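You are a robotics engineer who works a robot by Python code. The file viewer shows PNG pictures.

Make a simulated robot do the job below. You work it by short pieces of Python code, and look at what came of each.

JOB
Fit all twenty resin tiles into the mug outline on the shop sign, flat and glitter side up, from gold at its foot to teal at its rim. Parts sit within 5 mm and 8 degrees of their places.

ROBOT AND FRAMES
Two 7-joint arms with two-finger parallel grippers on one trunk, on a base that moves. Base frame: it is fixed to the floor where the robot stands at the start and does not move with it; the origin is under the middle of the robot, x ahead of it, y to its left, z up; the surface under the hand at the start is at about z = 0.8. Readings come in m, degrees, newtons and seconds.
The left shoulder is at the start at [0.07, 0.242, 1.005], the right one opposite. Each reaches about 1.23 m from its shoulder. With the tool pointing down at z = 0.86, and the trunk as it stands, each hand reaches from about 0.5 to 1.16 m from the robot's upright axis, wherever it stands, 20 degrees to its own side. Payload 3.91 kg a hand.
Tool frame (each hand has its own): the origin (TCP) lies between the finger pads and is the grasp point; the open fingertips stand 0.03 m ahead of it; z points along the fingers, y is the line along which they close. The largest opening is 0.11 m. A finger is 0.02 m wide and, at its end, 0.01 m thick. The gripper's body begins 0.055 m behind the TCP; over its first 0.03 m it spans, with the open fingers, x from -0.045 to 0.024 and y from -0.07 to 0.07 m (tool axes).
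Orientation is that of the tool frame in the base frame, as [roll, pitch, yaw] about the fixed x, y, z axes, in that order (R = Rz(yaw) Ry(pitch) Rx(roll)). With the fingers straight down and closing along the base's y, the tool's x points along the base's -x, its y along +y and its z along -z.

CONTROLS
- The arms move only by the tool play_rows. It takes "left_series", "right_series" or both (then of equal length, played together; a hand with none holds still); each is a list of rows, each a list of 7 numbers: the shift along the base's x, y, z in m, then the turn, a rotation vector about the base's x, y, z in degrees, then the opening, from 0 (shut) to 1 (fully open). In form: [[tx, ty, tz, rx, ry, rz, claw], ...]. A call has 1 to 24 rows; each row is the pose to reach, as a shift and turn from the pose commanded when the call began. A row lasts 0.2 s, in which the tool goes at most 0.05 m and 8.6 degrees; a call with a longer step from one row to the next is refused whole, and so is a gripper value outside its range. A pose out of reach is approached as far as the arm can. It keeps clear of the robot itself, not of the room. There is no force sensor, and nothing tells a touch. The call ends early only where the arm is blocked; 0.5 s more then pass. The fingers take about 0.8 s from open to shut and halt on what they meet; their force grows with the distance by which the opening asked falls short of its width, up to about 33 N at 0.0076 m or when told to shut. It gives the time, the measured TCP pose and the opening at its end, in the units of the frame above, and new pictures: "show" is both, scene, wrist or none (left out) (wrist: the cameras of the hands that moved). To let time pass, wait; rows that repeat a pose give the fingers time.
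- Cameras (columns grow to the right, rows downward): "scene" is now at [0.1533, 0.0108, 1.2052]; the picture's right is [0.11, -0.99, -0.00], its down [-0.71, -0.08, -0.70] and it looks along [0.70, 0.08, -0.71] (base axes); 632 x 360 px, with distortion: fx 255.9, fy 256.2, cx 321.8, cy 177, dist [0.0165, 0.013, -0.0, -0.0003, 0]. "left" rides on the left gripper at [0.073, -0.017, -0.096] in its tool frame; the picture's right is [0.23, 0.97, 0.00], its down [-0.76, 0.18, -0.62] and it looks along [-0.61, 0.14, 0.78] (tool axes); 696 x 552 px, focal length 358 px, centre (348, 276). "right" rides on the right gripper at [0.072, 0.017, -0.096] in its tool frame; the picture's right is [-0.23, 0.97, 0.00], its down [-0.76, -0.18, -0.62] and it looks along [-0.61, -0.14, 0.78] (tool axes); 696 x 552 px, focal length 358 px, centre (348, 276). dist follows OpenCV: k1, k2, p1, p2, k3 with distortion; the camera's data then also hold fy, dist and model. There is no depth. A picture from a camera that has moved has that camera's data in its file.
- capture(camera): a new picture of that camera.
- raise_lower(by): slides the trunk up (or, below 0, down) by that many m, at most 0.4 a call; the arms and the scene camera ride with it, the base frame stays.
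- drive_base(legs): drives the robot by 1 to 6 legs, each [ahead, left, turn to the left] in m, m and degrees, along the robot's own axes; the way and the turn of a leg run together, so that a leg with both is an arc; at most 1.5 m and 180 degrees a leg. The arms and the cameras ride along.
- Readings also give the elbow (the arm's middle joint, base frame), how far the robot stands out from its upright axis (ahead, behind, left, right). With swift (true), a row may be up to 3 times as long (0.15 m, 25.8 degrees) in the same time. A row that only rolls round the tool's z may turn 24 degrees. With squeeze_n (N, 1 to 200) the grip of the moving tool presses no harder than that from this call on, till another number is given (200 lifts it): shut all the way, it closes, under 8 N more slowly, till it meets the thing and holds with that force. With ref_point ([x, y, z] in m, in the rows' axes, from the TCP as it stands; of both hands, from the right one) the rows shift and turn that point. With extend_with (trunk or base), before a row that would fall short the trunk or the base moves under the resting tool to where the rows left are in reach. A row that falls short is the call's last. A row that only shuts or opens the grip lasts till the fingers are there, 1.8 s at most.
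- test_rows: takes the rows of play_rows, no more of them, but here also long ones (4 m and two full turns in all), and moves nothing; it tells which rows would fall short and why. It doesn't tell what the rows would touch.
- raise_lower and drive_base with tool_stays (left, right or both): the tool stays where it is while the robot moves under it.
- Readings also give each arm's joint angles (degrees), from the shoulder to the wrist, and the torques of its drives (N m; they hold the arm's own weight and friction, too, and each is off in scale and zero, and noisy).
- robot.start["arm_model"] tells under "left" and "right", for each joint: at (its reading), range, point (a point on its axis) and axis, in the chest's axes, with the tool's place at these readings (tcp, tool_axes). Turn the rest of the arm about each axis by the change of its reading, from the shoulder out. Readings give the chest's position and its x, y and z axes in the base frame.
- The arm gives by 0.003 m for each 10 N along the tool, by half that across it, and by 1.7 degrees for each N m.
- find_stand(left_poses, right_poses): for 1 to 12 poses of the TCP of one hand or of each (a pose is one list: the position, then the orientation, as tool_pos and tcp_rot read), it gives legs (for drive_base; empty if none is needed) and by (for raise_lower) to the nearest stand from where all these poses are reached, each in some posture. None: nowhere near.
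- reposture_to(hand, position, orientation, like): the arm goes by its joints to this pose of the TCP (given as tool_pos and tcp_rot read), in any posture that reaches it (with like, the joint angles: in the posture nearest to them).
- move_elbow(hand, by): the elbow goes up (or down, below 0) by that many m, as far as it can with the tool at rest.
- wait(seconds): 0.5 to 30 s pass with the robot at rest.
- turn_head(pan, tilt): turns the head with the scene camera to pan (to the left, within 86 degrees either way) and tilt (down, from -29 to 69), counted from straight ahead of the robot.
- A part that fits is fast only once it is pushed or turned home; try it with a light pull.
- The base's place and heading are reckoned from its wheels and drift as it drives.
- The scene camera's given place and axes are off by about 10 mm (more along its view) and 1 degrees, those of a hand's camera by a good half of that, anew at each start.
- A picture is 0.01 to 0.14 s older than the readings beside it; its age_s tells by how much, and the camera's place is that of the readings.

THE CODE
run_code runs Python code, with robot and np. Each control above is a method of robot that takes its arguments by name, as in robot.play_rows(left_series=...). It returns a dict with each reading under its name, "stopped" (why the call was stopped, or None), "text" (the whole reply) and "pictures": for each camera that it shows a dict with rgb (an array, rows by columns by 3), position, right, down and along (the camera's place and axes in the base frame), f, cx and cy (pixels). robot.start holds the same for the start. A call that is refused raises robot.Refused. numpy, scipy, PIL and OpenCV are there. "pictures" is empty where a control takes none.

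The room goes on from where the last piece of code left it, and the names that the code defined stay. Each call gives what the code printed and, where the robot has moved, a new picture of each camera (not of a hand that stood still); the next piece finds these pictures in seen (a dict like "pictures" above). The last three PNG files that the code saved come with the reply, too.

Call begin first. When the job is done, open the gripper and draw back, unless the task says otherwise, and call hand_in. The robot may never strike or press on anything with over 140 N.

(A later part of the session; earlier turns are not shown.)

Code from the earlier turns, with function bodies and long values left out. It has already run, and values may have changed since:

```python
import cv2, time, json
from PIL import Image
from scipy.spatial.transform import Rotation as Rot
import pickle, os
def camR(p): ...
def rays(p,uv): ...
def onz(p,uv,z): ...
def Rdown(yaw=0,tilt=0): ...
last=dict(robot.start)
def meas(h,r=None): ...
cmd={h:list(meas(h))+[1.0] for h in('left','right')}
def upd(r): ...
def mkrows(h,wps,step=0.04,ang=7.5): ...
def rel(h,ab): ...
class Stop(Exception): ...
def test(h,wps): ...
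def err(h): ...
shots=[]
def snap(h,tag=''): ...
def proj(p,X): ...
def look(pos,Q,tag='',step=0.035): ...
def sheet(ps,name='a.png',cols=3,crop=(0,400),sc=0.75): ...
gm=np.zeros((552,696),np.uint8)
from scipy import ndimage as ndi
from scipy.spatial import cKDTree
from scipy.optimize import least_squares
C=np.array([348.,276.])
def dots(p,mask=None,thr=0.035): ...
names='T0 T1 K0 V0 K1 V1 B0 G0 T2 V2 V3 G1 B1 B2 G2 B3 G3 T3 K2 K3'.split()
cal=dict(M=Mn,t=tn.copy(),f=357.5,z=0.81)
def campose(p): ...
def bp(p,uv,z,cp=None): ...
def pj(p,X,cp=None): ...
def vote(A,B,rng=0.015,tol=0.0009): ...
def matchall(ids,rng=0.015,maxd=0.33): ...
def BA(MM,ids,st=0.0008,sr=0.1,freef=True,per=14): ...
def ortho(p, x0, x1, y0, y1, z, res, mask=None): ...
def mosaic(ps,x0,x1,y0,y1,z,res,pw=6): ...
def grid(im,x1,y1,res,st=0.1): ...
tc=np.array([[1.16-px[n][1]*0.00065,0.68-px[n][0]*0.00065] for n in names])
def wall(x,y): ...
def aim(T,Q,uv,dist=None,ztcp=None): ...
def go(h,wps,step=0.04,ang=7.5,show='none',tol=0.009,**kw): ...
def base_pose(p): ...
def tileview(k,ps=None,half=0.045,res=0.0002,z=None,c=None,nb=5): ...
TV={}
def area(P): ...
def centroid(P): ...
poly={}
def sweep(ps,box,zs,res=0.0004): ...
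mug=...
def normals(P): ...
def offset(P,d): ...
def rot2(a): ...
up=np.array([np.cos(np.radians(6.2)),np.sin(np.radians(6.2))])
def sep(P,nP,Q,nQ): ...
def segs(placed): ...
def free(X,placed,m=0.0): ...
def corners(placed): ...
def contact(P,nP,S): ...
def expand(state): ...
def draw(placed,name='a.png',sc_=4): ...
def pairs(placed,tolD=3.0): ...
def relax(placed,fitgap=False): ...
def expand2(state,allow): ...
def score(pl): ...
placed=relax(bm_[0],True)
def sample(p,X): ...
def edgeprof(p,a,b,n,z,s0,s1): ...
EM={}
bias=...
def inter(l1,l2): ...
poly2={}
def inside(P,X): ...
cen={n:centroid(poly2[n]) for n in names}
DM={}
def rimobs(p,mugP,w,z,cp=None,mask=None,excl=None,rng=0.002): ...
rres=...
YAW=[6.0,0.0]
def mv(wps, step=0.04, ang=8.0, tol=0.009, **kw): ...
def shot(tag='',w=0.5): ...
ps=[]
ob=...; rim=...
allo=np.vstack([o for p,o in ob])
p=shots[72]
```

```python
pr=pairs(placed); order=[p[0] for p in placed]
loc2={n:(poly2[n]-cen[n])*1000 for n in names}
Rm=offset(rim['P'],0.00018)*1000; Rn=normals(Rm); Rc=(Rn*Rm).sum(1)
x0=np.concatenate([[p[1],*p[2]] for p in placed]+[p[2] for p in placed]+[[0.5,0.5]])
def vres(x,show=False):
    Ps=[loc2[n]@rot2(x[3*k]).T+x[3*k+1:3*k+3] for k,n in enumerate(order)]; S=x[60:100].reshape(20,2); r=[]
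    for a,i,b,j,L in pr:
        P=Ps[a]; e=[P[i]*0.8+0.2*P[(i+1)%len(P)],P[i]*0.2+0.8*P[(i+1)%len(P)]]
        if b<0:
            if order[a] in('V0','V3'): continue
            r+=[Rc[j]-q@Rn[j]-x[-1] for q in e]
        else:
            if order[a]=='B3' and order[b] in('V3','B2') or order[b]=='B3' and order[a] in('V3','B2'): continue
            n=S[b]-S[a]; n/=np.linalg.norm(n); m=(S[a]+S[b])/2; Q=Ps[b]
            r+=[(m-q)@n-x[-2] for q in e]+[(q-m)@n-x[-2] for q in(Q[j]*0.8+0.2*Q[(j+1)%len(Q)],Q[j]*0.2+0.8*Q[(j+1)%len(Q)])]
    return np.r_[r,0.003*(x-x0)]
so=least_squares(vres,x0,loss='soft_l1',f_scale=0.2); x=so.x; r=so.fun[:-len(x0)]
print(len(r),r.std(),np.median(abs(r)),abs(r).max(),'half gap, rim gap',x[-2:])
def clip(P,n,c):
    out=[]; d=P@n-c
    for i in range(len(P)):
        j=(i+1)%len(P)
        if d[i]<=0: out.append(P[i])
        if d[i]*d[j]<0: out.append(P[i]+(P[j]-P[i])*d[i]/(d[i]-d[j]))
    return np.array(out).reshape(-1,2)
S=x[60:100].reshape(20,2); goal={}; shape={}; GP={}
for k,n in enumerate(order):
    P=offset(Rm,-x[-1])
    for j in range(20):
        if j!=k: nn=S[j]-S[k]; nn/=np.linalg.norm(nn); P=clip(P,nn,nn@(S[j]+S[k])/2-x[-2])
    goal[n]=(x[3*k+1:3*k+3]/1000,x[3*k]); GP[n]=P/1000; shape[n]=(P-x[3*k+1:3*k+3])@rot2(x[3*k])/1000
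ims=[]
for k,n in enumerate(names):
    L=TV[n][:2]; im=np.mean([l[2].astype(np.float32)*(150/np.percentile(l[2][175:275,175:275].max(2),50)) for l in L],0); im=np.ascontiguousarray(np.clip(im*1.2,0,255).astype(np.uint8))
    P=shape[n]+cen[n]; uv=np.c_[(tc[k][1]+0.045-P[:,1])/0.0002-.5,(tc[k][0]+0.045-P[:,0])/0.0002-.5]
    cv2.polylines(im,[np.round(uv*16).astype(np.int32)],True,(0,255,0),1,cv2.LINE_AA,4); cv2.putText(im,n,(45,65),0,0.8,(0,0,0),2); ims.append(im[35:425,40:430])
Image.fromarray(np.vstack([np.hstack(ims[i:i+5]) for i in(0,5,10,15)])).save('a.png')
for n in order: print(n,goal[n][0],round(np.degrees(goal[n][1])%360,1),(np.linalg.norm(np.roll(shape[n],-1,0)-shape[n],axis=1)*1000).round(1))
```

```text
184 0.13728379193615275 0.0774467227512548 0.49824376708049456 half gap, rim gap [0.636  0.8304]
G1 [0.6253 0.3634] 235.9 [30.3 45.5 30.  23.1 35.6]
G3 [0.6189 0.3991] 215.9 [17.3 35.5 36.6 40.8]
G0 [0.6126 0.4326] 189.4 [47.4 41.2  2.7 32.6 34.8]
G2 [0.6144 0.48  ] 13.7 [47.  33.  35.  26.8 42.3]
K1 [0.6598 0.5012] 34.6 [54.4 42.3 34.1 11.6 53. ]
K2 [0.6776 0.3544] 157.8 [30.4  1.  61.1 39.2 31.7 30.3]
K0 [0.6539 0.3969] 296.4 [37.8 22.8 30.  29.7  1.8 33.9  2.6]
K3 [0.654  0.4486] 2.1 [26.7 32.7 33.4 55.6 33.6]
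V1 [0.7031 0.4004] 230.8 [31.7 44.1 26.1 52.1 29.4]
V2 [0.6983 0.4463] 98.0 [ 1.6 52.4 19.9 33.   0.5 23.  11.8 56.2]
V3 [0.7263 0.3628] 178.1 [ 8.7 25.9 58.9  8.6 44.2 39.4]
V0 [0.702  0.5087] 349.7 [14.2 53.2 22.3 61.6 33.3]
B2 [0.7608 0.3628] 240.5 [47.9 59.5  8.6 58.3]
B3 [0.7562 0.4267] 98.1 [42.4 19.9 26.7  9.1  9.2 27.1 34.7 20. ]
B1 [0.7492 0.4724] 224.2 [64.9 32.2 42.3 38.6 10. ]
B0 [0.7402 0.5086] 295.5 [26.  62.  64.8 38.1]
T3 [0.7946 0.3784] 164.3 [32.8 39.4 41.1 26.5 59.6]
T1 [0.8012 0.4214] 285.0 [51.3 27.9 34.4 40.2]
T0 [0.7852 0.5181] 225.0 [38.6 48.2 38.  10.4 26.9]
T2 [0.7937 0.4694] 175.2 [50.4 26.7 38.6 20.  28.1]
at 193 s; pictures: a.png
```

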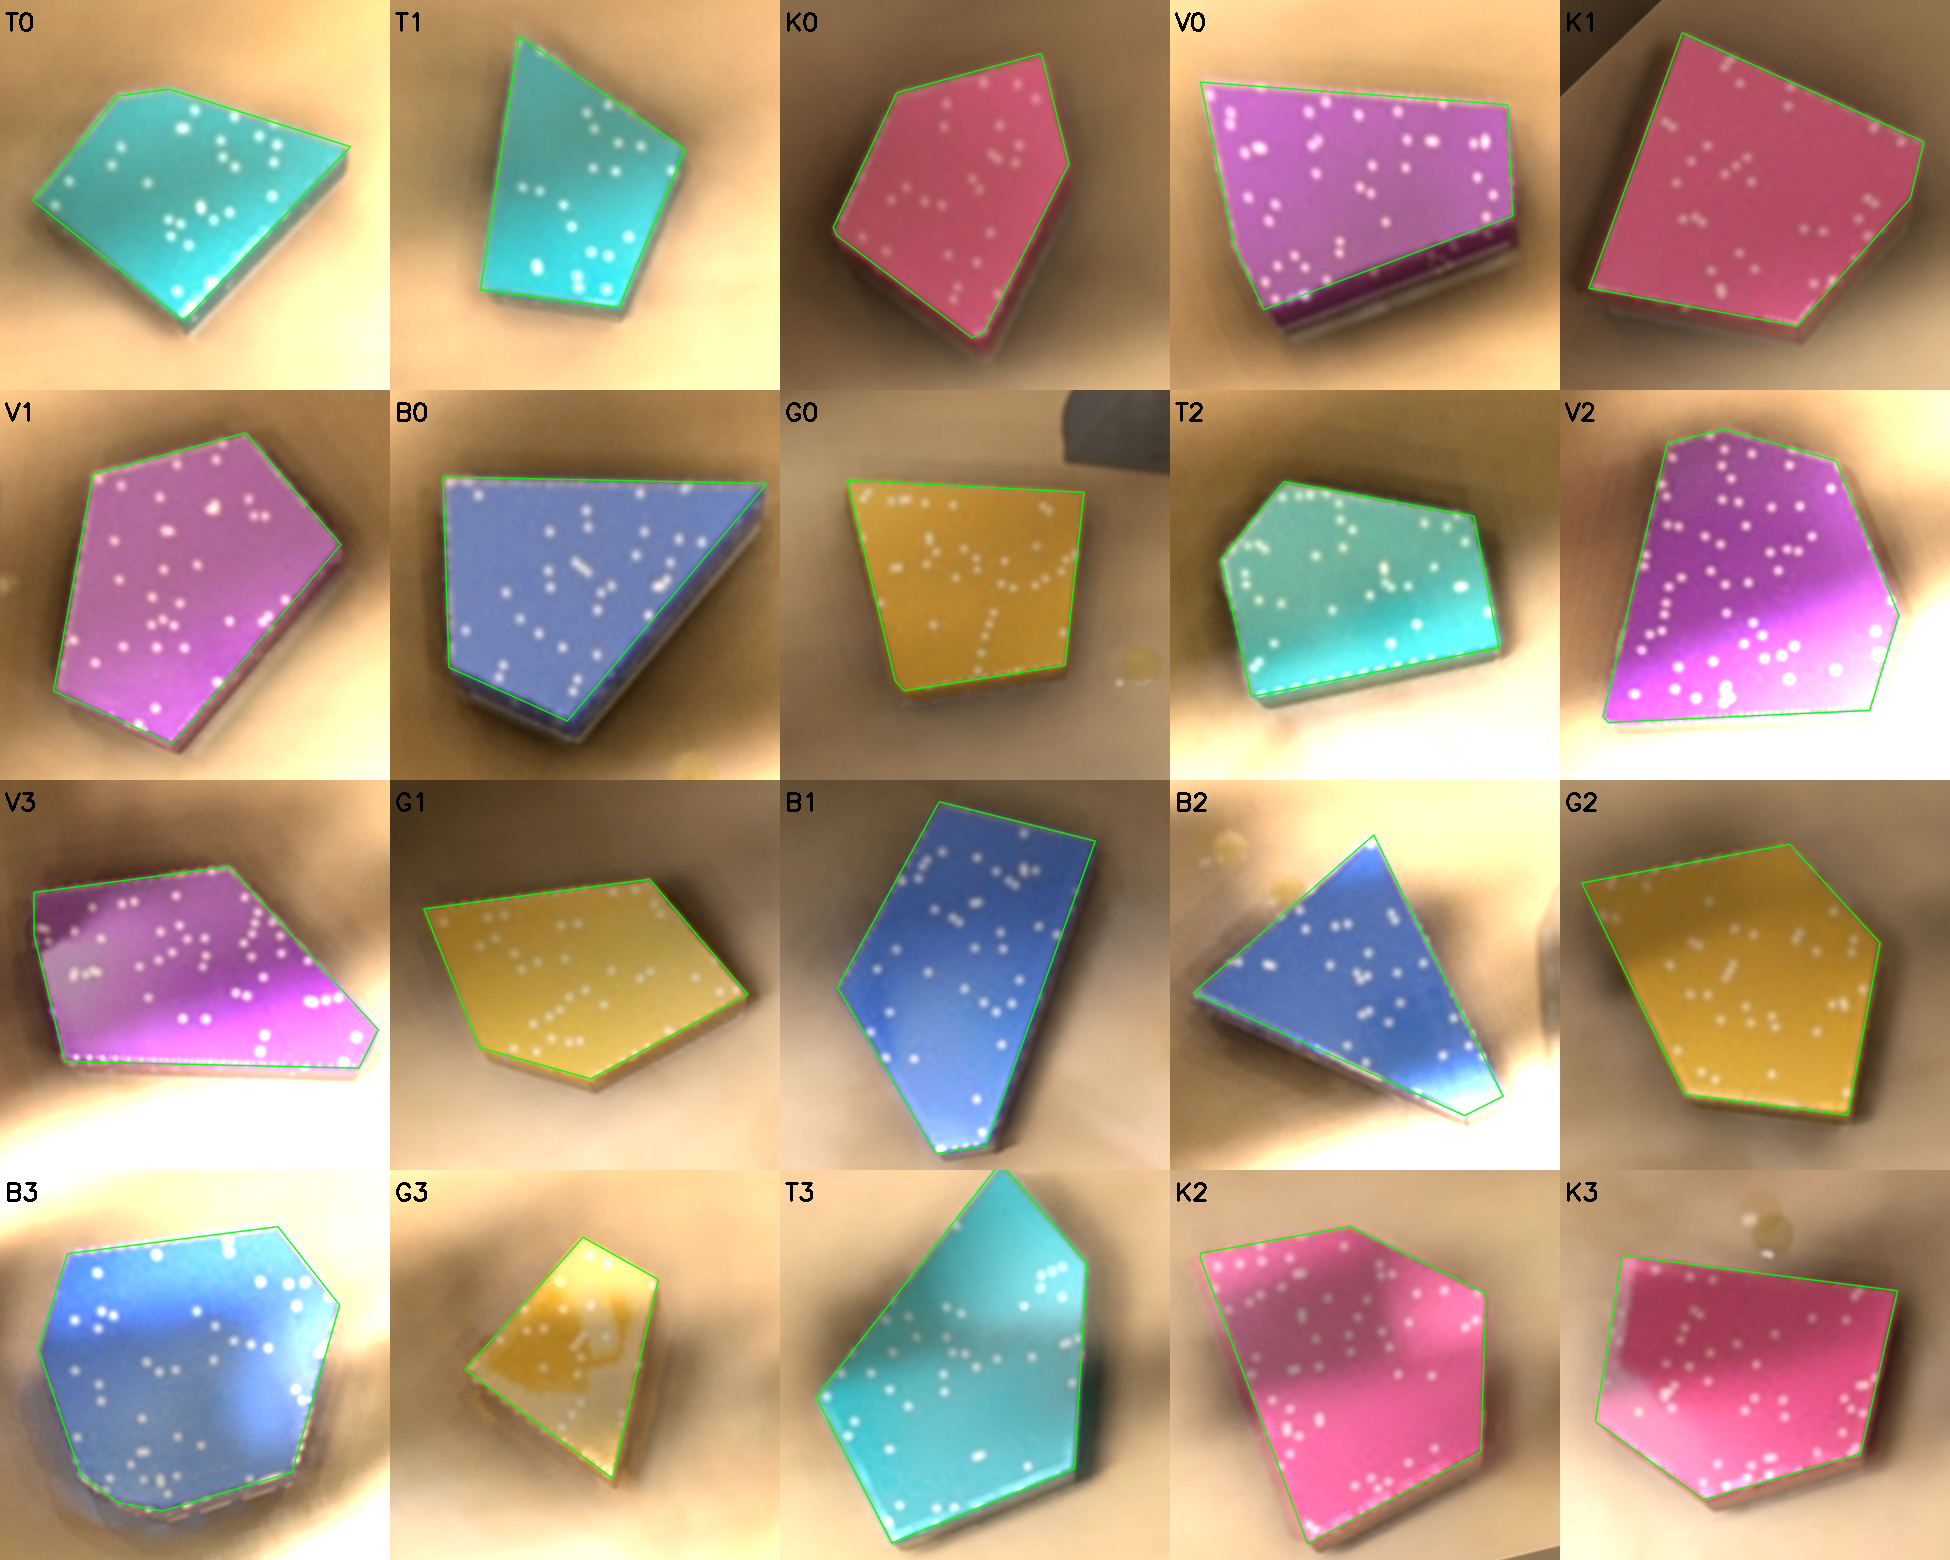

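```python
pickle.dump((shape,goal,GP,cen,DM,rim,cal),open('sol2.pkl','wb'))
mv([dict(p=(0.76,0.2,0.92),yaw=6),dict(p=(0.70,-0.025,0.89),yaw=6)])
print(last['left_elbow'],last['left_joint angles'])
pa=shot('finger'); mv([dict(g=0.4,n=3)]); pb=shot('finger'); print(pa['w'],pb['w'])
def pjt(X):
    v=(np.asarray(X,float).reshape(-1,3)-cal['t'])@cal['M'].as_matrix(); return v[:,:2]/v[:,2:]*cal['f']+C
out=[]
for p in(pa,pb):
    im=cv2.resize(np.clip(p['rgb'][130:380,130:570]*1.3,0,255).astype(np.uint8),None,fx=3.5,fy=3.5,interpolation=cv2.INTER_CUBIC)
    for sg_ in(-1,1):
        for X in([(-.01,sg_*p['w']/2,0),(-.01,sg_*p['w']/2,.03),(.01,sg_*p['w']/2,.03),(.01,sg_*p['w']/2,0)],[(.01,sg_*p['w']/2,.03),(.01,sg_*(p['w']/2+.01),.03),(.01,sg_*(p['w']/2+.01),0)]):
            cv2.polylines(im,[np.round(((pjt(X)-[130,130]+.5)*3.5-.5)*16).astype(np.int32)],False,(255,0,0),1,cv2.LINE_AA,4)
    out.append(im)
Image.fromarray(np.vstack(out)).save('a.png')
```

```text
[0.5477, 0.4497, 0.9854] [82.7, 44.8, -74.1, 122.7, 90.9, -101.7, 83.8]
0.1102 0.0443
at 200 s; pictures: scene, left, a.png
```

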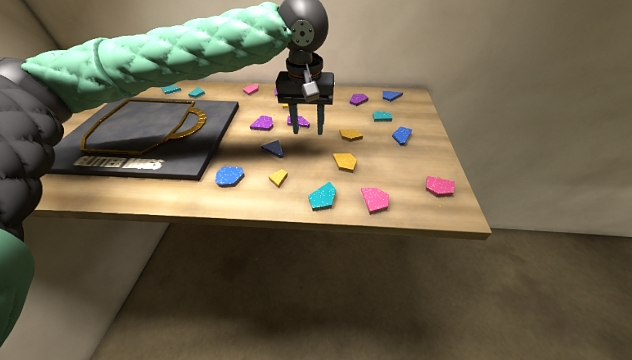

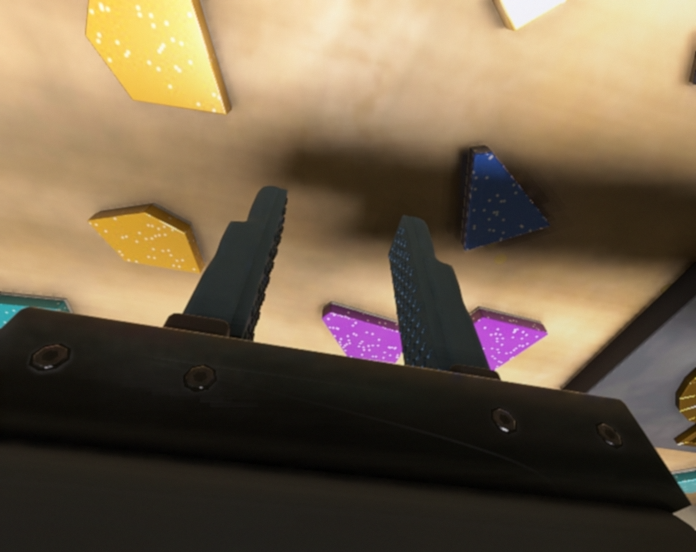

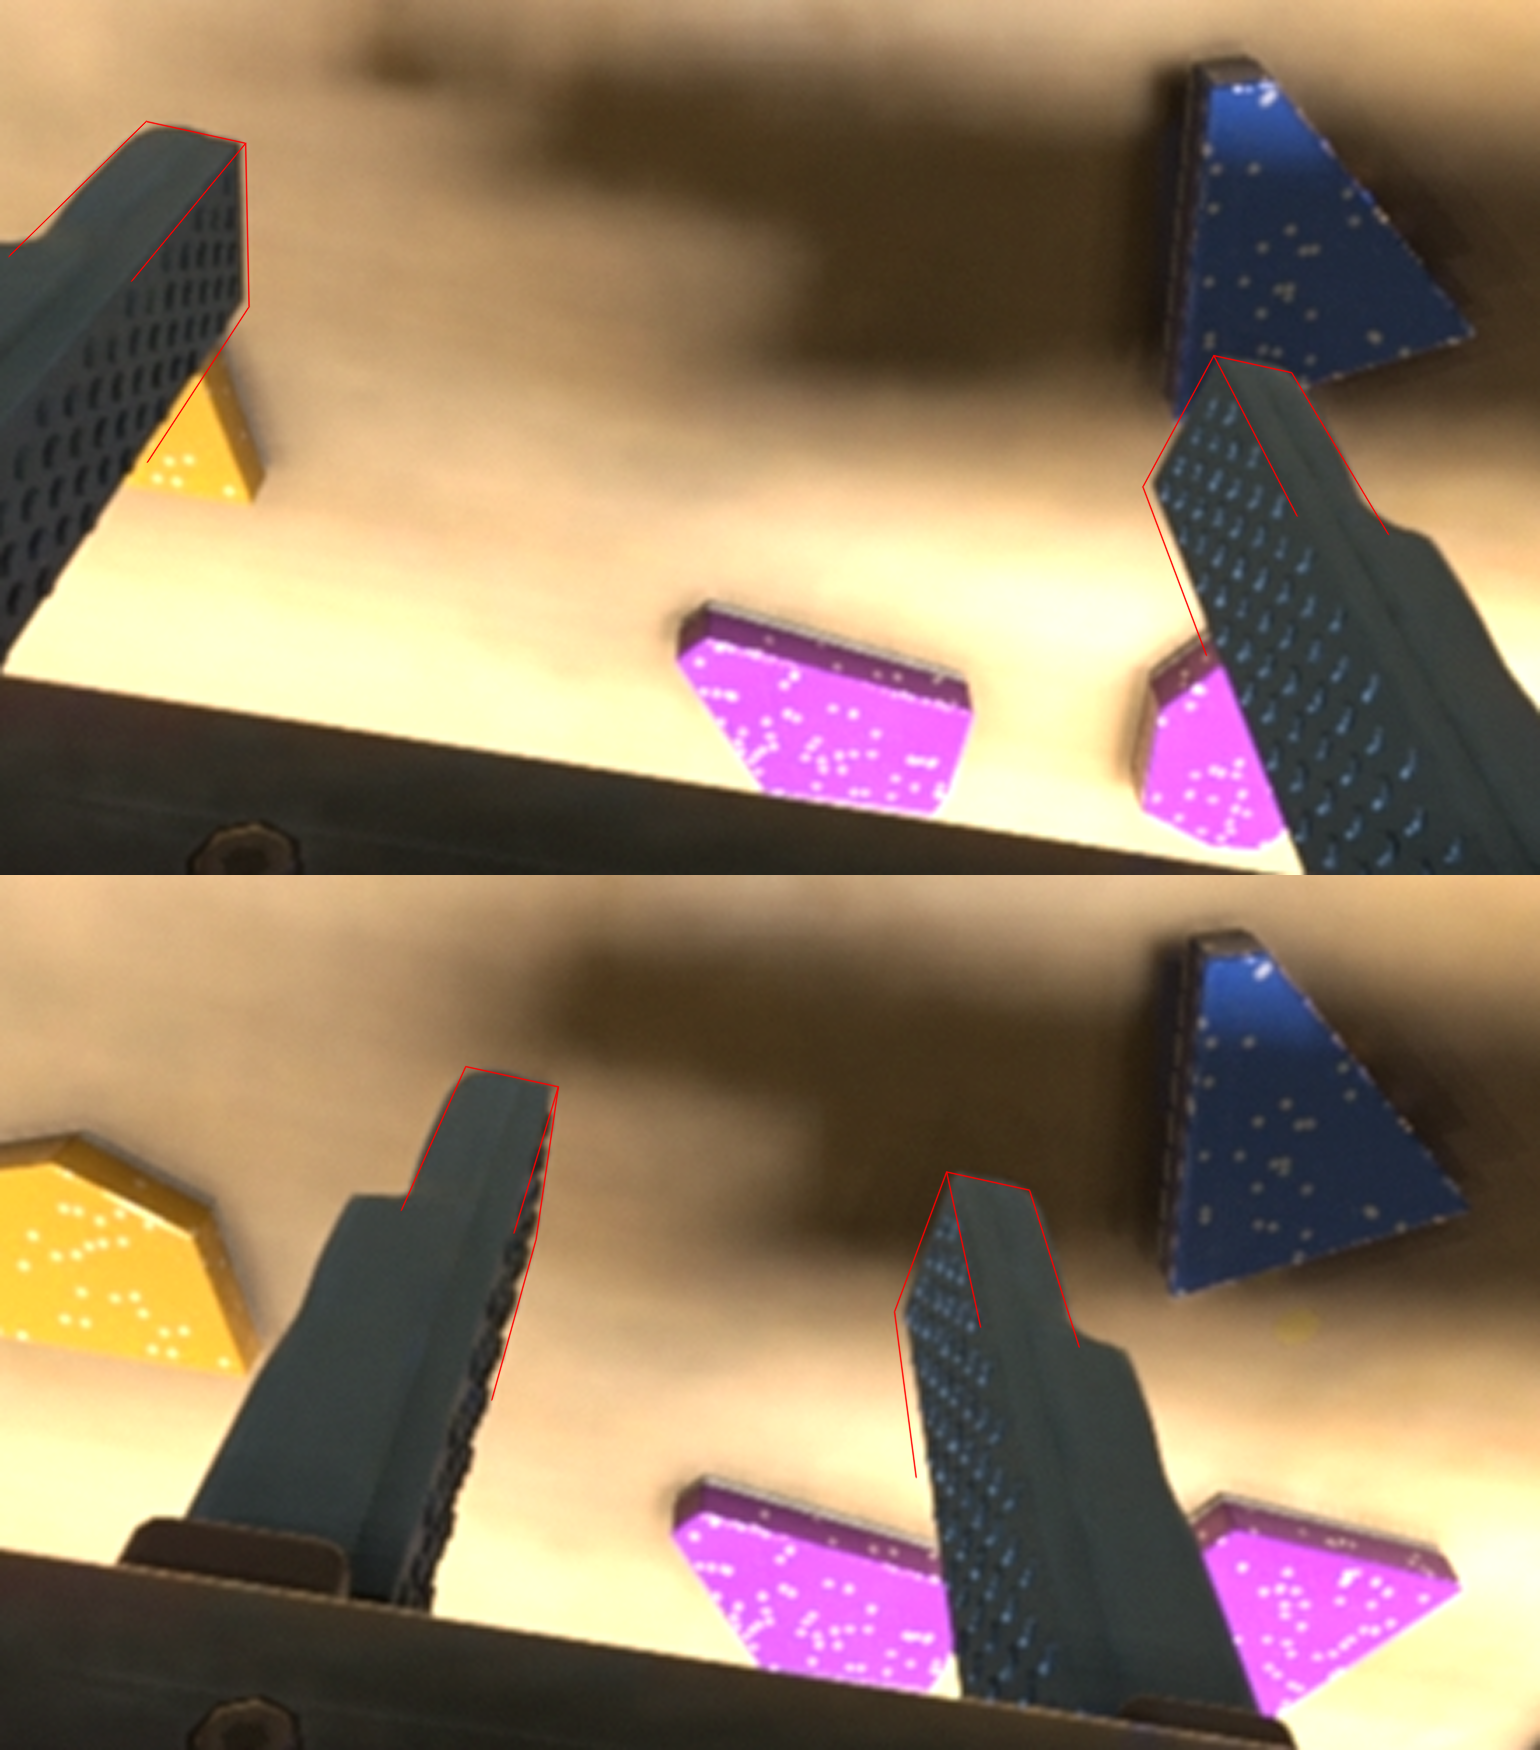

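```python
def gmask(w):
    m=np.zeros((552,696),np.uint8)
    cv2.fillPoly(m,[np.array([(0,318),(18,304),(497,378),(622,390),(696,500),(696,552),(0,552)])],1)
    for s_ in(-1,1):
        for (z0,z1,y1,xw) in((0.0,0.0305,0.0108,0.0105),(-0.06,0.003,0.019,0.011),(-0.06,-0.045,0.022,0.016)):
            X=[(x_,s_*(w/2+y_),z_) for x_ in(-xw,xw) for y_ in(-0.0002,y1) for z_ in(z0,z1)]
            cv2.fillConvexPoly(m,cv2.convexHull(np.round(pjt(X)).astype(np.int32)),1)
    return cv2.dilate(m,np.ones((3,3),np.uint8))
ZT=cal['z']; ZF=0.8206; TH=0.0095
T={n:dict(c=cen[n].copy(),a=0.0,z=ZT,sd=0.0002,where='table') for n in names}
def prep(p):
    if 'mask' not in p: p['mask']=gmask(p['w']); p['dots']=dots(p,p['mask'])
def rmatch(A,X,c,rng=0.005,da=8):
    # A: model specks about their centre (already turned); X: seen specks; returns pairs
    X0=X-c; sel=np.nonzero(np.linalg.norm(X0,axis=1)<np.linalg.norm(A,axis=1).max()+rng+0.002)[0]
    if len(sel)<5: return None
    B=X0[sel]; best=(0,); tr=cKDTree(B)
    for a in sorted(np.arange(-da,da+.1,2.0),key=abs):
        A2=A@rot2(np.radians(a)).T; D=(B[None]-A2[:,None]).reshape(-1,2); D=D[np.linalg.norm(D,axis=1)<rng]
        if len(D)<5: continue
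        cnt=cKDTree(D).query_ball_point(D,0.0006,return_length=True); k=cnt.argmax()
        if cnt[k]>best[0]: best=(cnt[k],A2+D[k])
    if best[0]<5: return None
    A2=best[1]
    for t_ in(0.001,0.0007,0.0006):
        d,j=tr.query(A2); ok=d<t_
        if ok.sum()<5: return None
        a=A[ok];b=B[j[ok]]; ac=a.mean(0); bc=b.mean(0); za=(a-ac)@[1,1j]; zb=(b-bc)@[1,1j]; k=(za.conj()@zb)/(za.conj()@za)
        z_=((A-ac)@[1,1j])*k; A2=np.c_[z_.real,z_.imag]+bc
    d,j=tr.query(A2); ok=d<0.0005
    if ok.sum()<6 or abs(abs(k)-1)>0.06: return None
    return np.nonzero(ok)[0],sel[j[ok]]
def tdots(n,t=None):
    t=t or T[n]; return np.c_[DM[n]@rot2(t['a']).T+t['c'],np.full(len(DM[n]),t['z'])]
def tpoly(n,t=None):
    t=t or T[n]; return shape[n]@rot2(t['a']).T+t['c']
def seen_tiles(p,rng=0.005,da=6,maxd=0.26,extra=None):
    prep(p); c,R=campose(p); out={}
    for n,t in T.items():
        if t['where']=='hand': continue
        X=np.r_[t['c'],t['z']]; d=np.linalg.norm(X-c)
        if d>maxd or (c[2]-t['z'])/d<0.55 or (X-c)@R[:,2]<0.05: continue
        uv=pj(p,tdots(n)); vis=(uv[:,0]>4)&(uv[:,0]<691)&(uv[:,1]>4)&(uv[:,1]<547); m_=p['mask'] if extra is None else p['mask']|extra
        vis[vis]=m_[uv[vis,1].astype(int),uv[vis,0].astype(int)]==0
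        if vis.sum()<7: continue
        big=t['sd']>0.001
        r=rmatch(DM[n]@rot2(t['a']).T,bp(p,p['dots'],t['z'])[:,:2],t['c'],rng*(2 if big else 1),da*(2 if big else 1))
        if r is not None and len(r[0])>=max(7,0.4*vis.sum()): out[n]=(r[0],p['dots'][r[1]])
    return out
def locate(ps,update=True,userim=True,extra=None,verbose=True,free=()):
    single=isinstance(ps,dict); ps=[ps] if single else ps
    for p in ps: p.pop('T',None)
    B=[base_pose(p) for p in ps]; S=[seen_tiles(p,extra=extra) for p in ps]
    RO=[]
    for p in ps:
        m_=p['mask'] if extra is None else p['mask']|extra
        if userim and p['tp'][1]>0.2:
            m_=m_.copy()
            for n,t in T.items():
                if t['where']=='mug':
                    P=offset(tpoly(n),0.0008); X=np.r_[np.c_[P,np.full(len(P),t['z'])],np.c_[P,np.full(len(P),rim['z'])]]
                    c,R=campose(p)
                    if ((X-c)@R[:,2]).min()>0.03: cv2.fillConvexPoly(m_,cv2.convexHull(np.round(pj(p,X)).astype(np.int32)),1)
            RO.append(rimobs(p,rim['P'],rim['w'],rim['z'],mask=m_))
        else: RO.append(np.zeros((0,4)))
    ns=sorted({n for s_ in S for n in s_}); K=len(ps); nn=normals(rim['P']); cc=(nn*rim['P']).sum(1)
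    def un(x):
        V=[(b[0]+x[6*k:6*k+3]*1e-3,Rot.from_rotvec(x[6*k+3:6*k+6]*np.pi/180)*b[1]) for k,b in enumerate(B)]
        U={n:x[6*K+6*k:6*K+6*k+6] for k,n in enumerate(ns)}; return V,U
    def res_(x):
        V,U=un(x); r=[]
        for p,(t,Q),s_,o in zip(ps,V,S,RO):
            cp=(t+Q.apply(cal['t']),(Q*cal['M']).as_matrix())
            for n,(i,uv) in s_.items():
                u=U[n]; D=DM[n][i]@rot2(T[n]['a']+np.radians(u[2])).T
                X=np.c_[D+T[n]['c']+u[:2]*1e-3,T[n]['z']+u[3]*1e-3+D@np.radians(u[4:6])]
                r.append((pj(p,X,cp)-uv).ravel()/0.35)
            if len(o):
                X=bp(p,o[:,2:],rim['z'],cp)[:,:2]; i=o[:,0].astype(int); r.append(((X*nn[i]).sum(1)-cc[i]-rim['w']*o[:,1])/0.0004)
        for k in range(K): r.append(x[6*k:6*k+6]/[.5,.5,.5,.06,.06,.06])
        for n in ns:
            sd=T[n]['sd']*1000; r.append(U[n]/([sd,sd,sd*2.5]+([3,5,5] if n in free else [0.15,0.15,0.15])))
        return np.concatenate(r)
    so=least_squares(res_,np.zeros(6*K+6*len(ns)),loss='soft_l1',f_scale=1.5); V,U=un(so.x)
    cov=np.linalg.inv(so.jac.T@so.jac); sd=np.sqrt(np.diag(cov))
    for k,p in enumerate(ps): p['T']=V[k]; p['sd']=sd[6*k:6*k+3]
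    if verbose: print(' view',[(p['id'],so.x[6*k:6*k+3].round(1).tolist(),len(RO[k])) for k,p in enumerate(ps)],{n:(sum(len(s_[n][0]) for s_ in S if n in s_),U[n][:(6 if n in free else 3)].round(1).tolist()) for n in ns})
    if update:
        for k,n in enumerate(ns):
            T[n]['c']=T[n]['c']+U[n][:2]*1e-3; T[n]['a']+=np.radians(U[n][2]); T[n]['sd']=max(0.0002,sd[6*K+6*k:6*K+6*k+2].max()*1e-3)
    return U
r=upd(robot.move_elbow(hand='left',by=0.07)); print(r['left_elbow'])
mv([dict(p=(0.70,-0.025,0.85),yaw=6,step=0.02)])
for z in(0.840,0.837,0.835,0.834,0.833,0.832,0.831,0.830):
    mv([dict(p=(0.70,-0.025,z),step=0.003)]); p=shot('touch'); locate(p,update=False,verbose=False)
    print(z,(base_pose(p)[0]-cmd['left'][0])*1000,(p['T'][0]-cmd['left'][0])*1000,p['sd'],p['T'][0][2].round(4),(p['T'][1]*cmd['left'][1].inv()).as_rotvec(degrees=True).round(2),last['left_joint torques'][:4])
mv([dict(p=(0.70,-0.025,0.85),step=0.01)])
```

```text
[0.5393, 0.4548, 1.0352]
0.84 [-1.518  -0.6739  0.6362] [-1.3174  0.1878  0.3549] [0.1405 0.14   0.1433] 0.8404 [-0.26 -0.04  0.24] [40.83, 2.82, 14.9, 3.33]
0.837 [-0.6918  0.3609  1.4396] [-0.6005  0.2947  1.1664] [0.1402 0.1376 0.1419] 0.8382 [-0.19 -0.08  0.29] [41.25, 2.84, 14.17, 2.73]
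0.835 [-0.1631 -0.5238  1.4898] [0.2063 0.4669 0.9052] [0.1453 0.1408 0.1431] 0.8359 [-0.23 -0.03  0.21] [40.82, 2.7, 14.09, 2.31]
0.834 [0.2568 1.3393 0.6078] [-0.0053  0.5736  0.5541] [0.1408 0.1385 0.1397] 0.8346 [-0.26 -0.06  0.23] [40.94, 2.75, 14.19, 2.18]
0.833 [0.4529 0.2079 1.7222] [-0.1036 -0.4406  0.3899] [0.1439 0.1381 0.1454] 0.8334 [-0.21 -0.06  0.26] [40.81, 3.78, 15.2, 3.7]
0.832 [-0.4012 -1.8262  0.235 ] [-0.3634 -0.4758  0.0931] [0.1425 0.1406 0.1385] 0.8321 [-0.23 -0.09  0.21] [40.55, 1.77, 14.43, 3.16]
0.831 [-1.1174  0.0474 -0.6954] [-0.5944 -0.4367 -0.264 ] [0.1461 0.1397 0.1507] 0.8307 [-0.23 -0.05  0.27] [40.0, 3.15, 15.8, 2.97]
0.83 [-0.2595  1.1035  0.4757] [-0.2312  0.7931  0.2847] [0.1406 0.1368 0.1414] 0.8303 [-0.24  0.05  0.25] [41.07, 3.89, 13.83, 3.12]
at 211 s; pictures: scene, left
```

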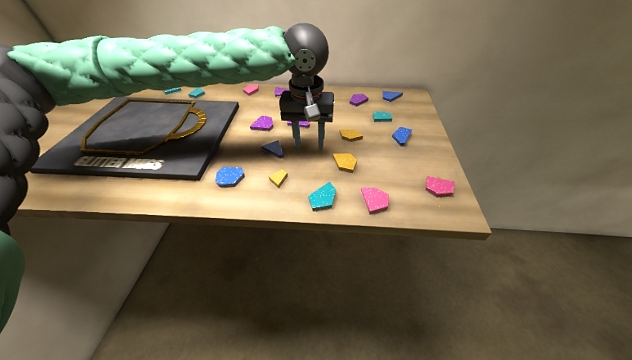

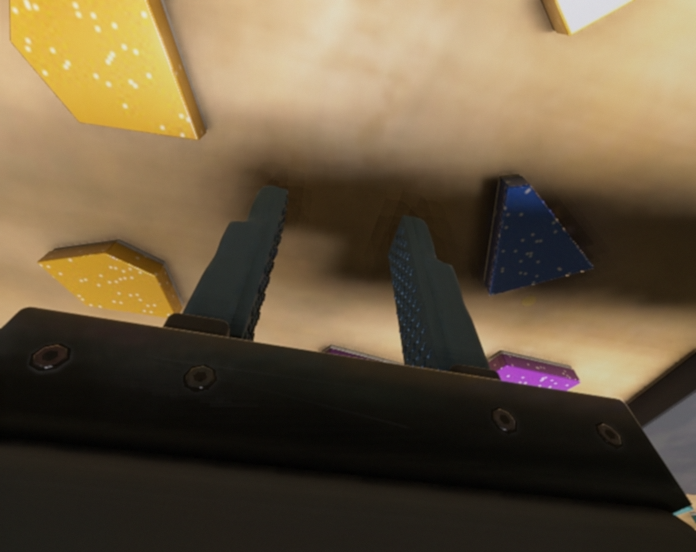

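```python
mv([dict(p=(0.70,-0.025,0.835),step=0.005)])
for z in(0.832,0.831,0.830,0.829,0.828,0.827):
    mv([dict(p=(0.70,-0.025,z),step=0.003)]); p=shot('touch'); locate(p,update=False,verbose=False)
    print(z,(base_pose(p)[0]-cmd['left'][0])*1000,(p['T'][0]-cmd['left'][0])*1000,p['T'][0][2].round(4),(p['T'][1]*cmd['left'][1].inv()).as_rotvec(degrees=True).round(2),last['left_joint torques'][:4])
mv([dict(p=(0.70,-0.025,0.85),step=0.01)])
out=[]
for i,n in((82,'V3'),(43,'V0'),(28,'G0'),(80,'T1')):
    p=shots[i]; u=pj(p,[*T[n]['c'],ZT])[0].astype(int); x0,y0=max(0,u[0]-65),max(0,u[1]-50)
    im=cv2.resize(np.clip(p['rgb'][y0:y0+100,x0:x0+130]*1.3,0,255).astype(np.uint8),None,fx=6,fy=6,interpolation=cv2.INTER_CUBIC)
    for z,col in((ZT,(0,255,0)),(ZT-0.010,(255,255,0)),(ZT-0.012,(255,0,0))):
        P=tpoly(n); cv2.polylines(im,[np.round(((pj(p,np.c_[P,np.full(len(P),z)])-[x0,y0]+.5)*6-.5)*16).astype(np.int32)],True,col,1,cv2.LINE_AA,4)
    out.append(im)
Image.fromarray(np.vstack([np.hstack(out[:2]),np.hstack(out[2:])])).save('a.png')
```

```text
0.832 [-0.2854  0.1966  0.7785] [0.1709 0.4969 0.0477] 0.832 [-0.24 -0.02  0.23] [40.63, 4.19, 13.41, 3.0]
0.831 [-0.0297  0.8603 -0.6138] [ 0.0094  0.5431 -0.3334] 0.8307 [-0.24 -0.04  0.24] [39.99, 3.0, 15.07, 3.11]
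0.83 [-0.2879  0.3784 -0.1287] [-0.2977  0.5192 -0.1094] 0.8299 [-0.13 -0.11  0.21] [39.82, 2.06, 13.84, 2.79]
0.829 [-0.326   0.5813  1.172 ] [-0.2465  0.5574  0.924 ] 0.8299 [-0.14  0.1   0.38] [39.22, 3.55, 13.76, 0.54]
0.828 [-0.314   0.5745  2.1286] [-0.3271  0.5404  1.8979] 0.8299 [-0.06  0.04  0.33] [37.17, 3.39, 12.88, 2.57]
0.827 [-0.3547  0.5246  3.1355] [-0.3116  0.5173  2.8829] 0.8299 [-0.04  0.03  0.32] [35.55, 3.26, 11.29, 2.58]
at 219 s; pictures: scene, a.png
```

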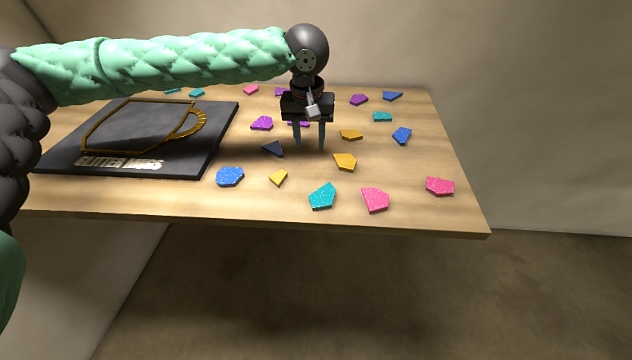

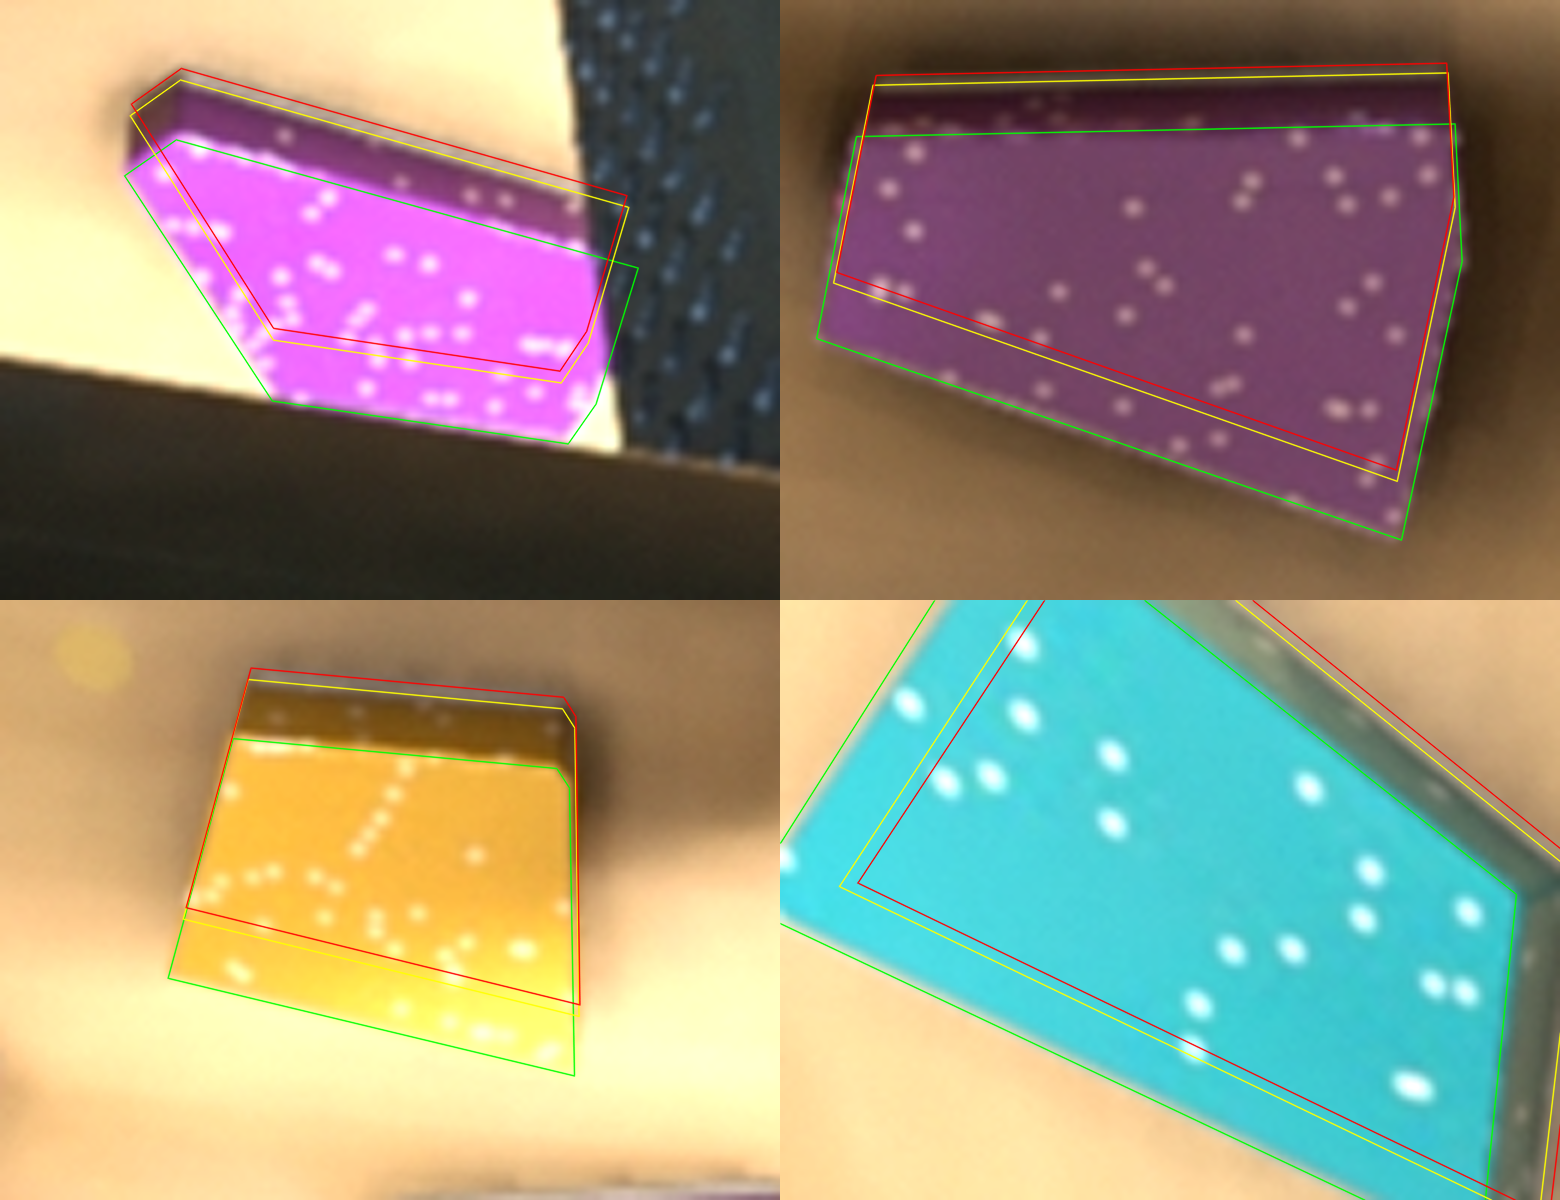

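```python
import itertools
TH=0.012; ZF=0.8203; ZM=ZF+TH+0.0002
def grasps(n):
    P=shape[n]*1000; nn=normals(P); out=[]
    for i in range(len(P)):
        a,b=P[i],P[(i+1)%len(P)]; u=nn[i]; v=np.array([-u[1],u[0]])
        e0,e1=sorted([a@v,b@v])
        if e1-e0<15: continue
        for s_ in np.arange(-18,18.1,1.0):
            f0,f1=max(e0,s_-10),min(e1,s_+10)
            if f1-f0<11: continue
            Cp=clip(clip(P,v,s_+10),-v,-(s_-10)); k=(Cp@u).argmin(); q=Cp[k]; qv=q@v; w=(a-q)@u
            if abs(qv-s_)<9.9:
                m=min(qv-f0,f1-qv,10-abs(qv-s_)); 
                if m<2: continue
                kind='vert'; qual=min(m,7)/7; th=0
            else:
                j=np.argmax((q-P)@np.eye(2)*nn@np.ones(2)); th=np.degrees(np.arccos(-nn[j]@u))
                if th>22 or not(f0-0.5<=qv<=f1+0.5): continue
                kind='slant'; qual=0.85-th/30
            qual-=0.03*abs(s_)+0.02*(20-(f1-f0))
            out.append(dict(i=i,u=u,c=(u*(a@u-w/2)+v*s_)/1000,w=w/1000,s=s_,kind=kind,q=qual,th=th))
    return out
GR={n:grasps(n) for n in names}
def fingers(g,c,a,op=0.003,mg=0.001):
    u=rot2(a)@g['u']; v=np.array([-u[1],u[0]]); m=c+rot2(a)@g['c']; out=[]
    for s_ in(1,-1):
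        h0,h1=g['w']/2-0.0002,g['w']/2+0.010+op; hw=0.010+mg
        P=np.array([m+s_*(u*h0-v*hw),m+s_*(u*h1-v*hw),m+s_*(u*h1+v*hw),m+s_*(u*h0+v*hw)]); out.append(P)
    return out
for n in names:
    for g in GR[n]:
        Fs=fingers(g,*goal[n]); g['hit']={m for m in names if m!=n and any(sep(Fp,normals(Fp),GP[m],normals(GP[m]))<0 for Fp in Fs)}
def touch_normals(n,done):
    P=GP[n]; nn=normals(P); out=[]
    for i in range(len(P)):
        a,b=P[i],P[(i+1)%len(P)]
        if np.linalg.norm(b-a)<0.003: continue
        m=(a+b)/2+nn[i]*0.0022
        if inside(rim['P'],m[None])[0]<0: out.append((nn[i],'rim'))
        for o in done:
            if inside(GP[o],m[None])[0]>-0.0003: out.append((nn[i],o))
    return out
def freedir(n,done,userim=True):
    N=np.array([q[0] for q in touch_normals(n,done) if userim or q[1]!='rim']).reshape(-1,2)
    if not len(N): return up,1.0
    A=np.radians(np.arange(360)); D=np.c_[np.cos(A),np.sin(A)]; sc_=(-D@N.T).min(1); return D[sc_.argmax()],sc_.max()
rows=[['G2','G0','G3','G1'],['K1','K3','K0','K2'],['V0','V2','V1','V3'],['B0','B1','B3','B2'],['T0','T2','T1','T3']]
done=[]
for row in rows:
    res_=[]
    for perm in itertools.permutations(row):
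        d=list(done); info=[]; tot=0
        for n in perm:
            fr=[g['q'] for g in GR[n] if not(g['hit']&set(d))]; fq=max(fr) if fr else -1; fd=freedir(n,d)[1]
            info.append((n,round(float(fq),2),round(float(fd),2))); tot+=min(max(fq,-0.2),0.5)+min(fd,0.3)*2; d.append(n)
        res_.append((round(float(tot),2),info))
    res_.sort(key=lambda r:-r[0])
    for r in res_[:5]: print(r)
    print({n:round(float(max(g['q'] for g in GR[n])),2) for n in row}); done+=row
```

```text
(4.4, [('G1', 1.0, 0.88), ('G3', 0.94, 0.77), ('G0', 0.73, 0.59), ('G2', 0.91, 0.31)])
(4.07, [('G3', 0.94, 1.0), ('G0', 0.73, 0.59), ('G2', 0.91, 0.31), ('G1', 0.41, 0.18)])
(4.07, [('G3', 0.94, 1.0), ('G0', 0.73, 0.59), ('G1', 0.41, 0.18), ('G2', 0.91, 0.31)])
(4.07, [('G3', 0.94, 1.0), ('G1', 0.41, 0.18), ('G0', 0.73, 0.59), ('G2', 0.91, 0.31)])
(4.03, [('G2', 0.91, 0.88), ('G0', 0.73, 0.68), ('G3', 0.47, 0.8), ('G1', 0.41, 0.18)])
{'G2': 0.91, 'G0': 0.74, 'G3': 0.94, 'G1': 1.0}
(2.46, [('K1', 0.79, 0.64), ('K2', 0.94, 0.64), ('K0', -1.0, 0.4), ('K3', -1.0, 0.03)])
(2.46, [('K2', 0.94, 0.64), ('K1', 0.79, 0.64), ('K0', -1.0, 0.4), ('K3', -1.0, 0.03)])
(2.46, [('K2', 0.94, 0.64), ('K0', -1.0, 0.4), ('K1', 0.79, 0.64), ('K3', -1.0, 0.03)])
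(2.3, [('K1', 0.79, 0.64), ('K3', -1.0, 0.53), ('K0', -1.0, 0.33), ('K2', -1.0, 0.37)])
(2.07, [('K3', 0.73, 0.9), ('K1', -1.0, 0.18), ('K0', -1.0, 0.33), ('K2', -1.0, 0.37)])
{'K1': 0.79, 'K3': 0.97, 'K0': 1.0, 'K2': 0.94}
(2.18, [('V0', 0.82, 0.65), ('V2', -1.0, 0.69), ('V1', -1.0, 0.29), ('V3', -1.0, 0.25)])
(2.07, [('V0', 0.82, 0.65), ('V3', 0.91, 0.66), ('V1', -1.0, 0.42), ('V2', -1.0, -0.17)])
(2.07, [('V3', 0.91, 0.66), ('V0', 0.82, 0.65), ('V1', -1.0, 0.42), ('V2', -1.0, -0.17)])
(2.07, [('V3', 0.91, 0.66), ('V1', -1.0, 0.42), ('V0', 0.82, 0.65), ('V2', -1.0, -0.17)])
(1.87, [('V0', 0.82, 0.65), ('V2', -1.0, 0.69), ('V3', 0.91, 0.66), ('V1', -1.0, -0.27)])
{'V0': 0.82, 'V2': 1.0, 'V1': 1.0, 'V3': 0.91}
(2.33, [('B0', -1.0, 0.79), ('B2', 0.27, 0.61), ('B3', 0.54, 0.67), ('B1', -1.0, 0.08)])
(2.33, [('B2', 0.27, 0.61), ('B0', -1.0, 0.79), ('B3', 0.54, 0.67), ('B1', -1.0, 0.08)])
(2.33, [('B2', 0.27, 0.61), ('B3', 0.54, 0.67), ('B0', -1.0, 0.79), ('B1', -1.0, 0.08)])
(1.78, [('B0', -1.0, 0.79), ('B1', -1.0, 0.67), ('B2', 0.27, 0.61), ('B3', -1.0, 0.15)])
(1.78, [('B0', -1.0, 0.79), ('B2', 0.27, 0.61), ('B1', -1.0, 0.67), ('B3', -1.0, 0.15)])
{'B0': 1.0, 'B1': 0.97, 'B3': 1.0, 'B2': 0.87}
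(-2.6, [('T2', 0.76, -0.19), ('T0', -1.0, -0.53), ('T1', -1.0, 0.12), ('T3', -1.0, -0.64)])
(-2.6, [('T2', 0.76, -0.19), ('T1', -1.0, 0.12), ('T0', -1.0, -0.53), ('T3', -1.0, -0.64)])
(-2.6, [('T2', 0.76, -0.19), ('T1', -1.0, 0.12), ('T3', -1.0, -0.64), ('T0', -1.0, -0.53)])
(-2.6, [('T1', 0.97, 0.12), ('T2', -1.0, -0.19), ('T0', -1.0, -0.53), ('T3', -1.0, -0.64)])
(-2.6, [('T1', 0.97, 0.12), ('T2', -1.0, -0.19), ('T3', -1.0, -0.64), ('T0', -1.0, -0.53)])
{'T0': 0.94, 'T2': 0.79, 'T1': 0.97, 'T3': 1.0}
at 219 s; pictures: none, as the robot has not moved
```

```python
H=dict(n=None)
def q70(pos): return np.interp(np.degrees(np.arctan2(pos[1]-0.09,pos[0]-0.137)),[-45,0,45],[104,62,22])+np.clip((0.72-np.hypot(pos[1]-0.09,pos[0]-0.137))*65,-22,20)
def yawopts(n,g,tgt=None,lim=150):
    tgt=tgt or goal[n]; u=rot2(T[n]['a'])@g['u']; psi=np.degrees(np.arctan2(-u[0],u[1])); dl=np.degrees(tgt[1]-T[n]['a']); out=[]
    for yp in psi+180*np.arange(-2,3):
        for yg in yp+dl+360*np.arange(-2,3):
            a,b=q70(T[n]['c'])+yp-6,q70(tgt[0])+yg-6
            if abs(a)<lim and abs(b)<lim: out.append((float(yp),float(yg),round(max(abs(a),abs(b)))))
    return out
def wallclear(pos,yaw,tilt=0):
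    pts=[(x_,y_,z_) for x_ in(-0.047,0.03) for y_ in(-0.075,0.075) for z_ in(-0.055,-0.10)]+[(0.10,y_,z_) for y_ in(-0.045,0.01) for z_ in(-0.085,-0.14)]
    X=pos+Rdown(yaw,tilt).apply(pts); b=pos+Rdown(yaw,tilt).apply([0,0,-0.19])
    return min(wall(X[:,0],X[:,1]).min(),wall(b[0],b[1])-0.06)
def tmask(p):
    m=np.zeros((552,696),np.uint8)
    if H['n']:
        P=offset(shape[H['n']],0.001); X=np.r_[np.c_[P,np.zeros(len(P))],np.c_[P,np.full(len(P),-TH)]]
        cv2.fillConvexPoly(m,cv2.convexHull(np.round(pjt(H['t']+H['Q'].apply(X))).astype(np.int32)),1)
    return m
def inhand(p,rng=0.006,da=12,sz=1.0,stl=2.0):
    prep(p); n=H['n']; Ri=H['Q'].inv(); D3=np.c_[DM[n],np.zeros(len(DM[n]))]
    cp=(Ri.apply(cal['t']-H['t']),(Ri*cal['M']).as_matrix())
    r=rmatch(DM[n],bp(p,p['dots'],0,cp)[:,:2],np.zeros(2),rng,da)
    if r is None: print(' in hand: NOT FOUND'); return None
    i,uv=r[0],p['dots'][r[1]]
    def un(x): return H['t']+H['Q'].apply(x[:3]*1e-3),H['Q']*Rot.from_rotvec(np.radians(x[3:]))
    def res_(x):
        t,Q=un(x); return np.r_[(pjt(t+Q.apply(D3[i]))-uv).ravel()/0.3,x/[20,20,sz,stl,stl,30]]
    so=least_squares(res_,np.zeros(6),loss='soft_l1'); so=least_squares(res_,so.x,loss='cauchy',f_scale=1.5); t,Q=un(so.x); H['t'],H['Q']=t,Q
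    nz=Q.apply([0,0,1]); H['x']=so.x
    print(f' in hand {len(i)}/{len(D3)} rms {np.std(so.fun[:-6])*0.3:.2f} change',so.x.round(2),'depth %.2f'%((0.03-t[2])*1000),'tilt',np.degrees(nz[:2]).round(2),'w',p['w'])
    return so.x
def yawerr(Qa,Qb): return (Qa*Qb.inv()).as_rotvec()
def correct(p,pos,Q,gain=1.0,step=0.004,**kw):
    # shift the command so that the tool, seen in p, comes to pos,Q
    t,Qm=p['T']; Qc=Rot.from_rotvec(gain*yawerr(Q,Qm))*cmd['left'][1]
    return dict(p=cmd['left'][0]+gain*(pos-t),dq=yawerr(Qc,Rdown(*YAW)),step=step,**kw)
ZS=0.895
def pick(n,g,yp,depth=0.0045,tilt=0,force=15,extra=0.012,lift=True):
    def gpose():
        m=T[n]['c']+rot2(T[n]['a'])@g['c']; u=rot2(T[n]['a'])@g['u']; y=np.degrees(np.arctan2(-u[0],u[1])); y=yp+(y-yp+90)%180-90
        Q=Rdown(y,tilt); return np.r_[m,T[n]['z']-0.0002-depth]-Q.apply([0,0,0.03]),Q,y
    pos,Q,y=gpose(); wc=wallclear(pos,y,tilt); assert wc>0.012,wc
    op=(g['w']+extra)/0.11; cur=cmd['left'][0]; zs=max(ZS,pos[2]+0.03)
    mv([dict(p=np.r_[cur[:2],max(cur[2],zs)],step=0.02),dict(p=np.r_[pos[:2],zs],yaw=y,tilt=tilt,g=op),dict(p=pos+[0,0,0.012+depth],step=0.012)])
    p=shot('pre '+n); U=locate(p); assert n in U,'tile not seen'
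    pos,Q,y=gpose()
    mv([correct(p,pos+[0,0,0.008+depth],Q),correct(p,pos,Q)])
    for it in range(3):
        p=shot('at '+n); locate(p,verbose=False); pos,Q,y=gpose(); e=(p['T'][0]-pos)*1000; print(' at grasp',e.round(2))
        if abs(e[2])<0.35 and abs(Q.inv().apply(e)[1])<0.8: break
        mv([correct(p,pos,Q)])
    t,Qm=p['T']; H.update(n=n,g=g,t=Qm.inv().apply(np.r_[T[n]['c'],T[n]['z']]-t),Q=Qm.inv()*Rot.from_euler('z',T[n]['a'])); T[n]['where']='hand'
    inhand(p,rng=0.002,da=2,sz=0.4,stl=0.2)
    mv([dict(g=0.0)],squeeze_n=force); p=shot('closed '+n); print(' width',p['w'],'expected',round(g['w'],4)); inhand(p)
    if lift:
        c=cmd['left'][0]; mv([dict(p=c+[0,0,0.004],step=0.002),dict(p=c+[0,0,0.025],step=0.008)]); p=shot('lifted '+n); inhand(p)
    return p
n='G1'; g=max(GR[n],key=lambda g:g['q']); print(g,yawopts(n,g))
yp,yg,_=min(yawopts(n,g),key=lambda o:o[2])
p=pick(n,g,yp)
```

```text
{'i': 1, 'u': array([0.9915, 0.1303]), 'c': array([-0.0021, -0.0003]), 'w': np.float64(0.03803889912373298), 's': np.float64(0.0), 'kind': 'vert', 'q': np.float64(1.0), 'th': 0, 'hit': {'K0', 'G3'}} []
Traceback (most recent call last):
  File "code39", line 61, in <module>
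    yp,yg,_=min(yawopts(n,g),key=lambda o:o[2])
            ~~~^^^^^^^^^^^^^^^^^^^^^^^^^^^^^^^^
ValueError: min() iterable argument is empty
at 219 s; pictures: none, as the robot has not moved
```

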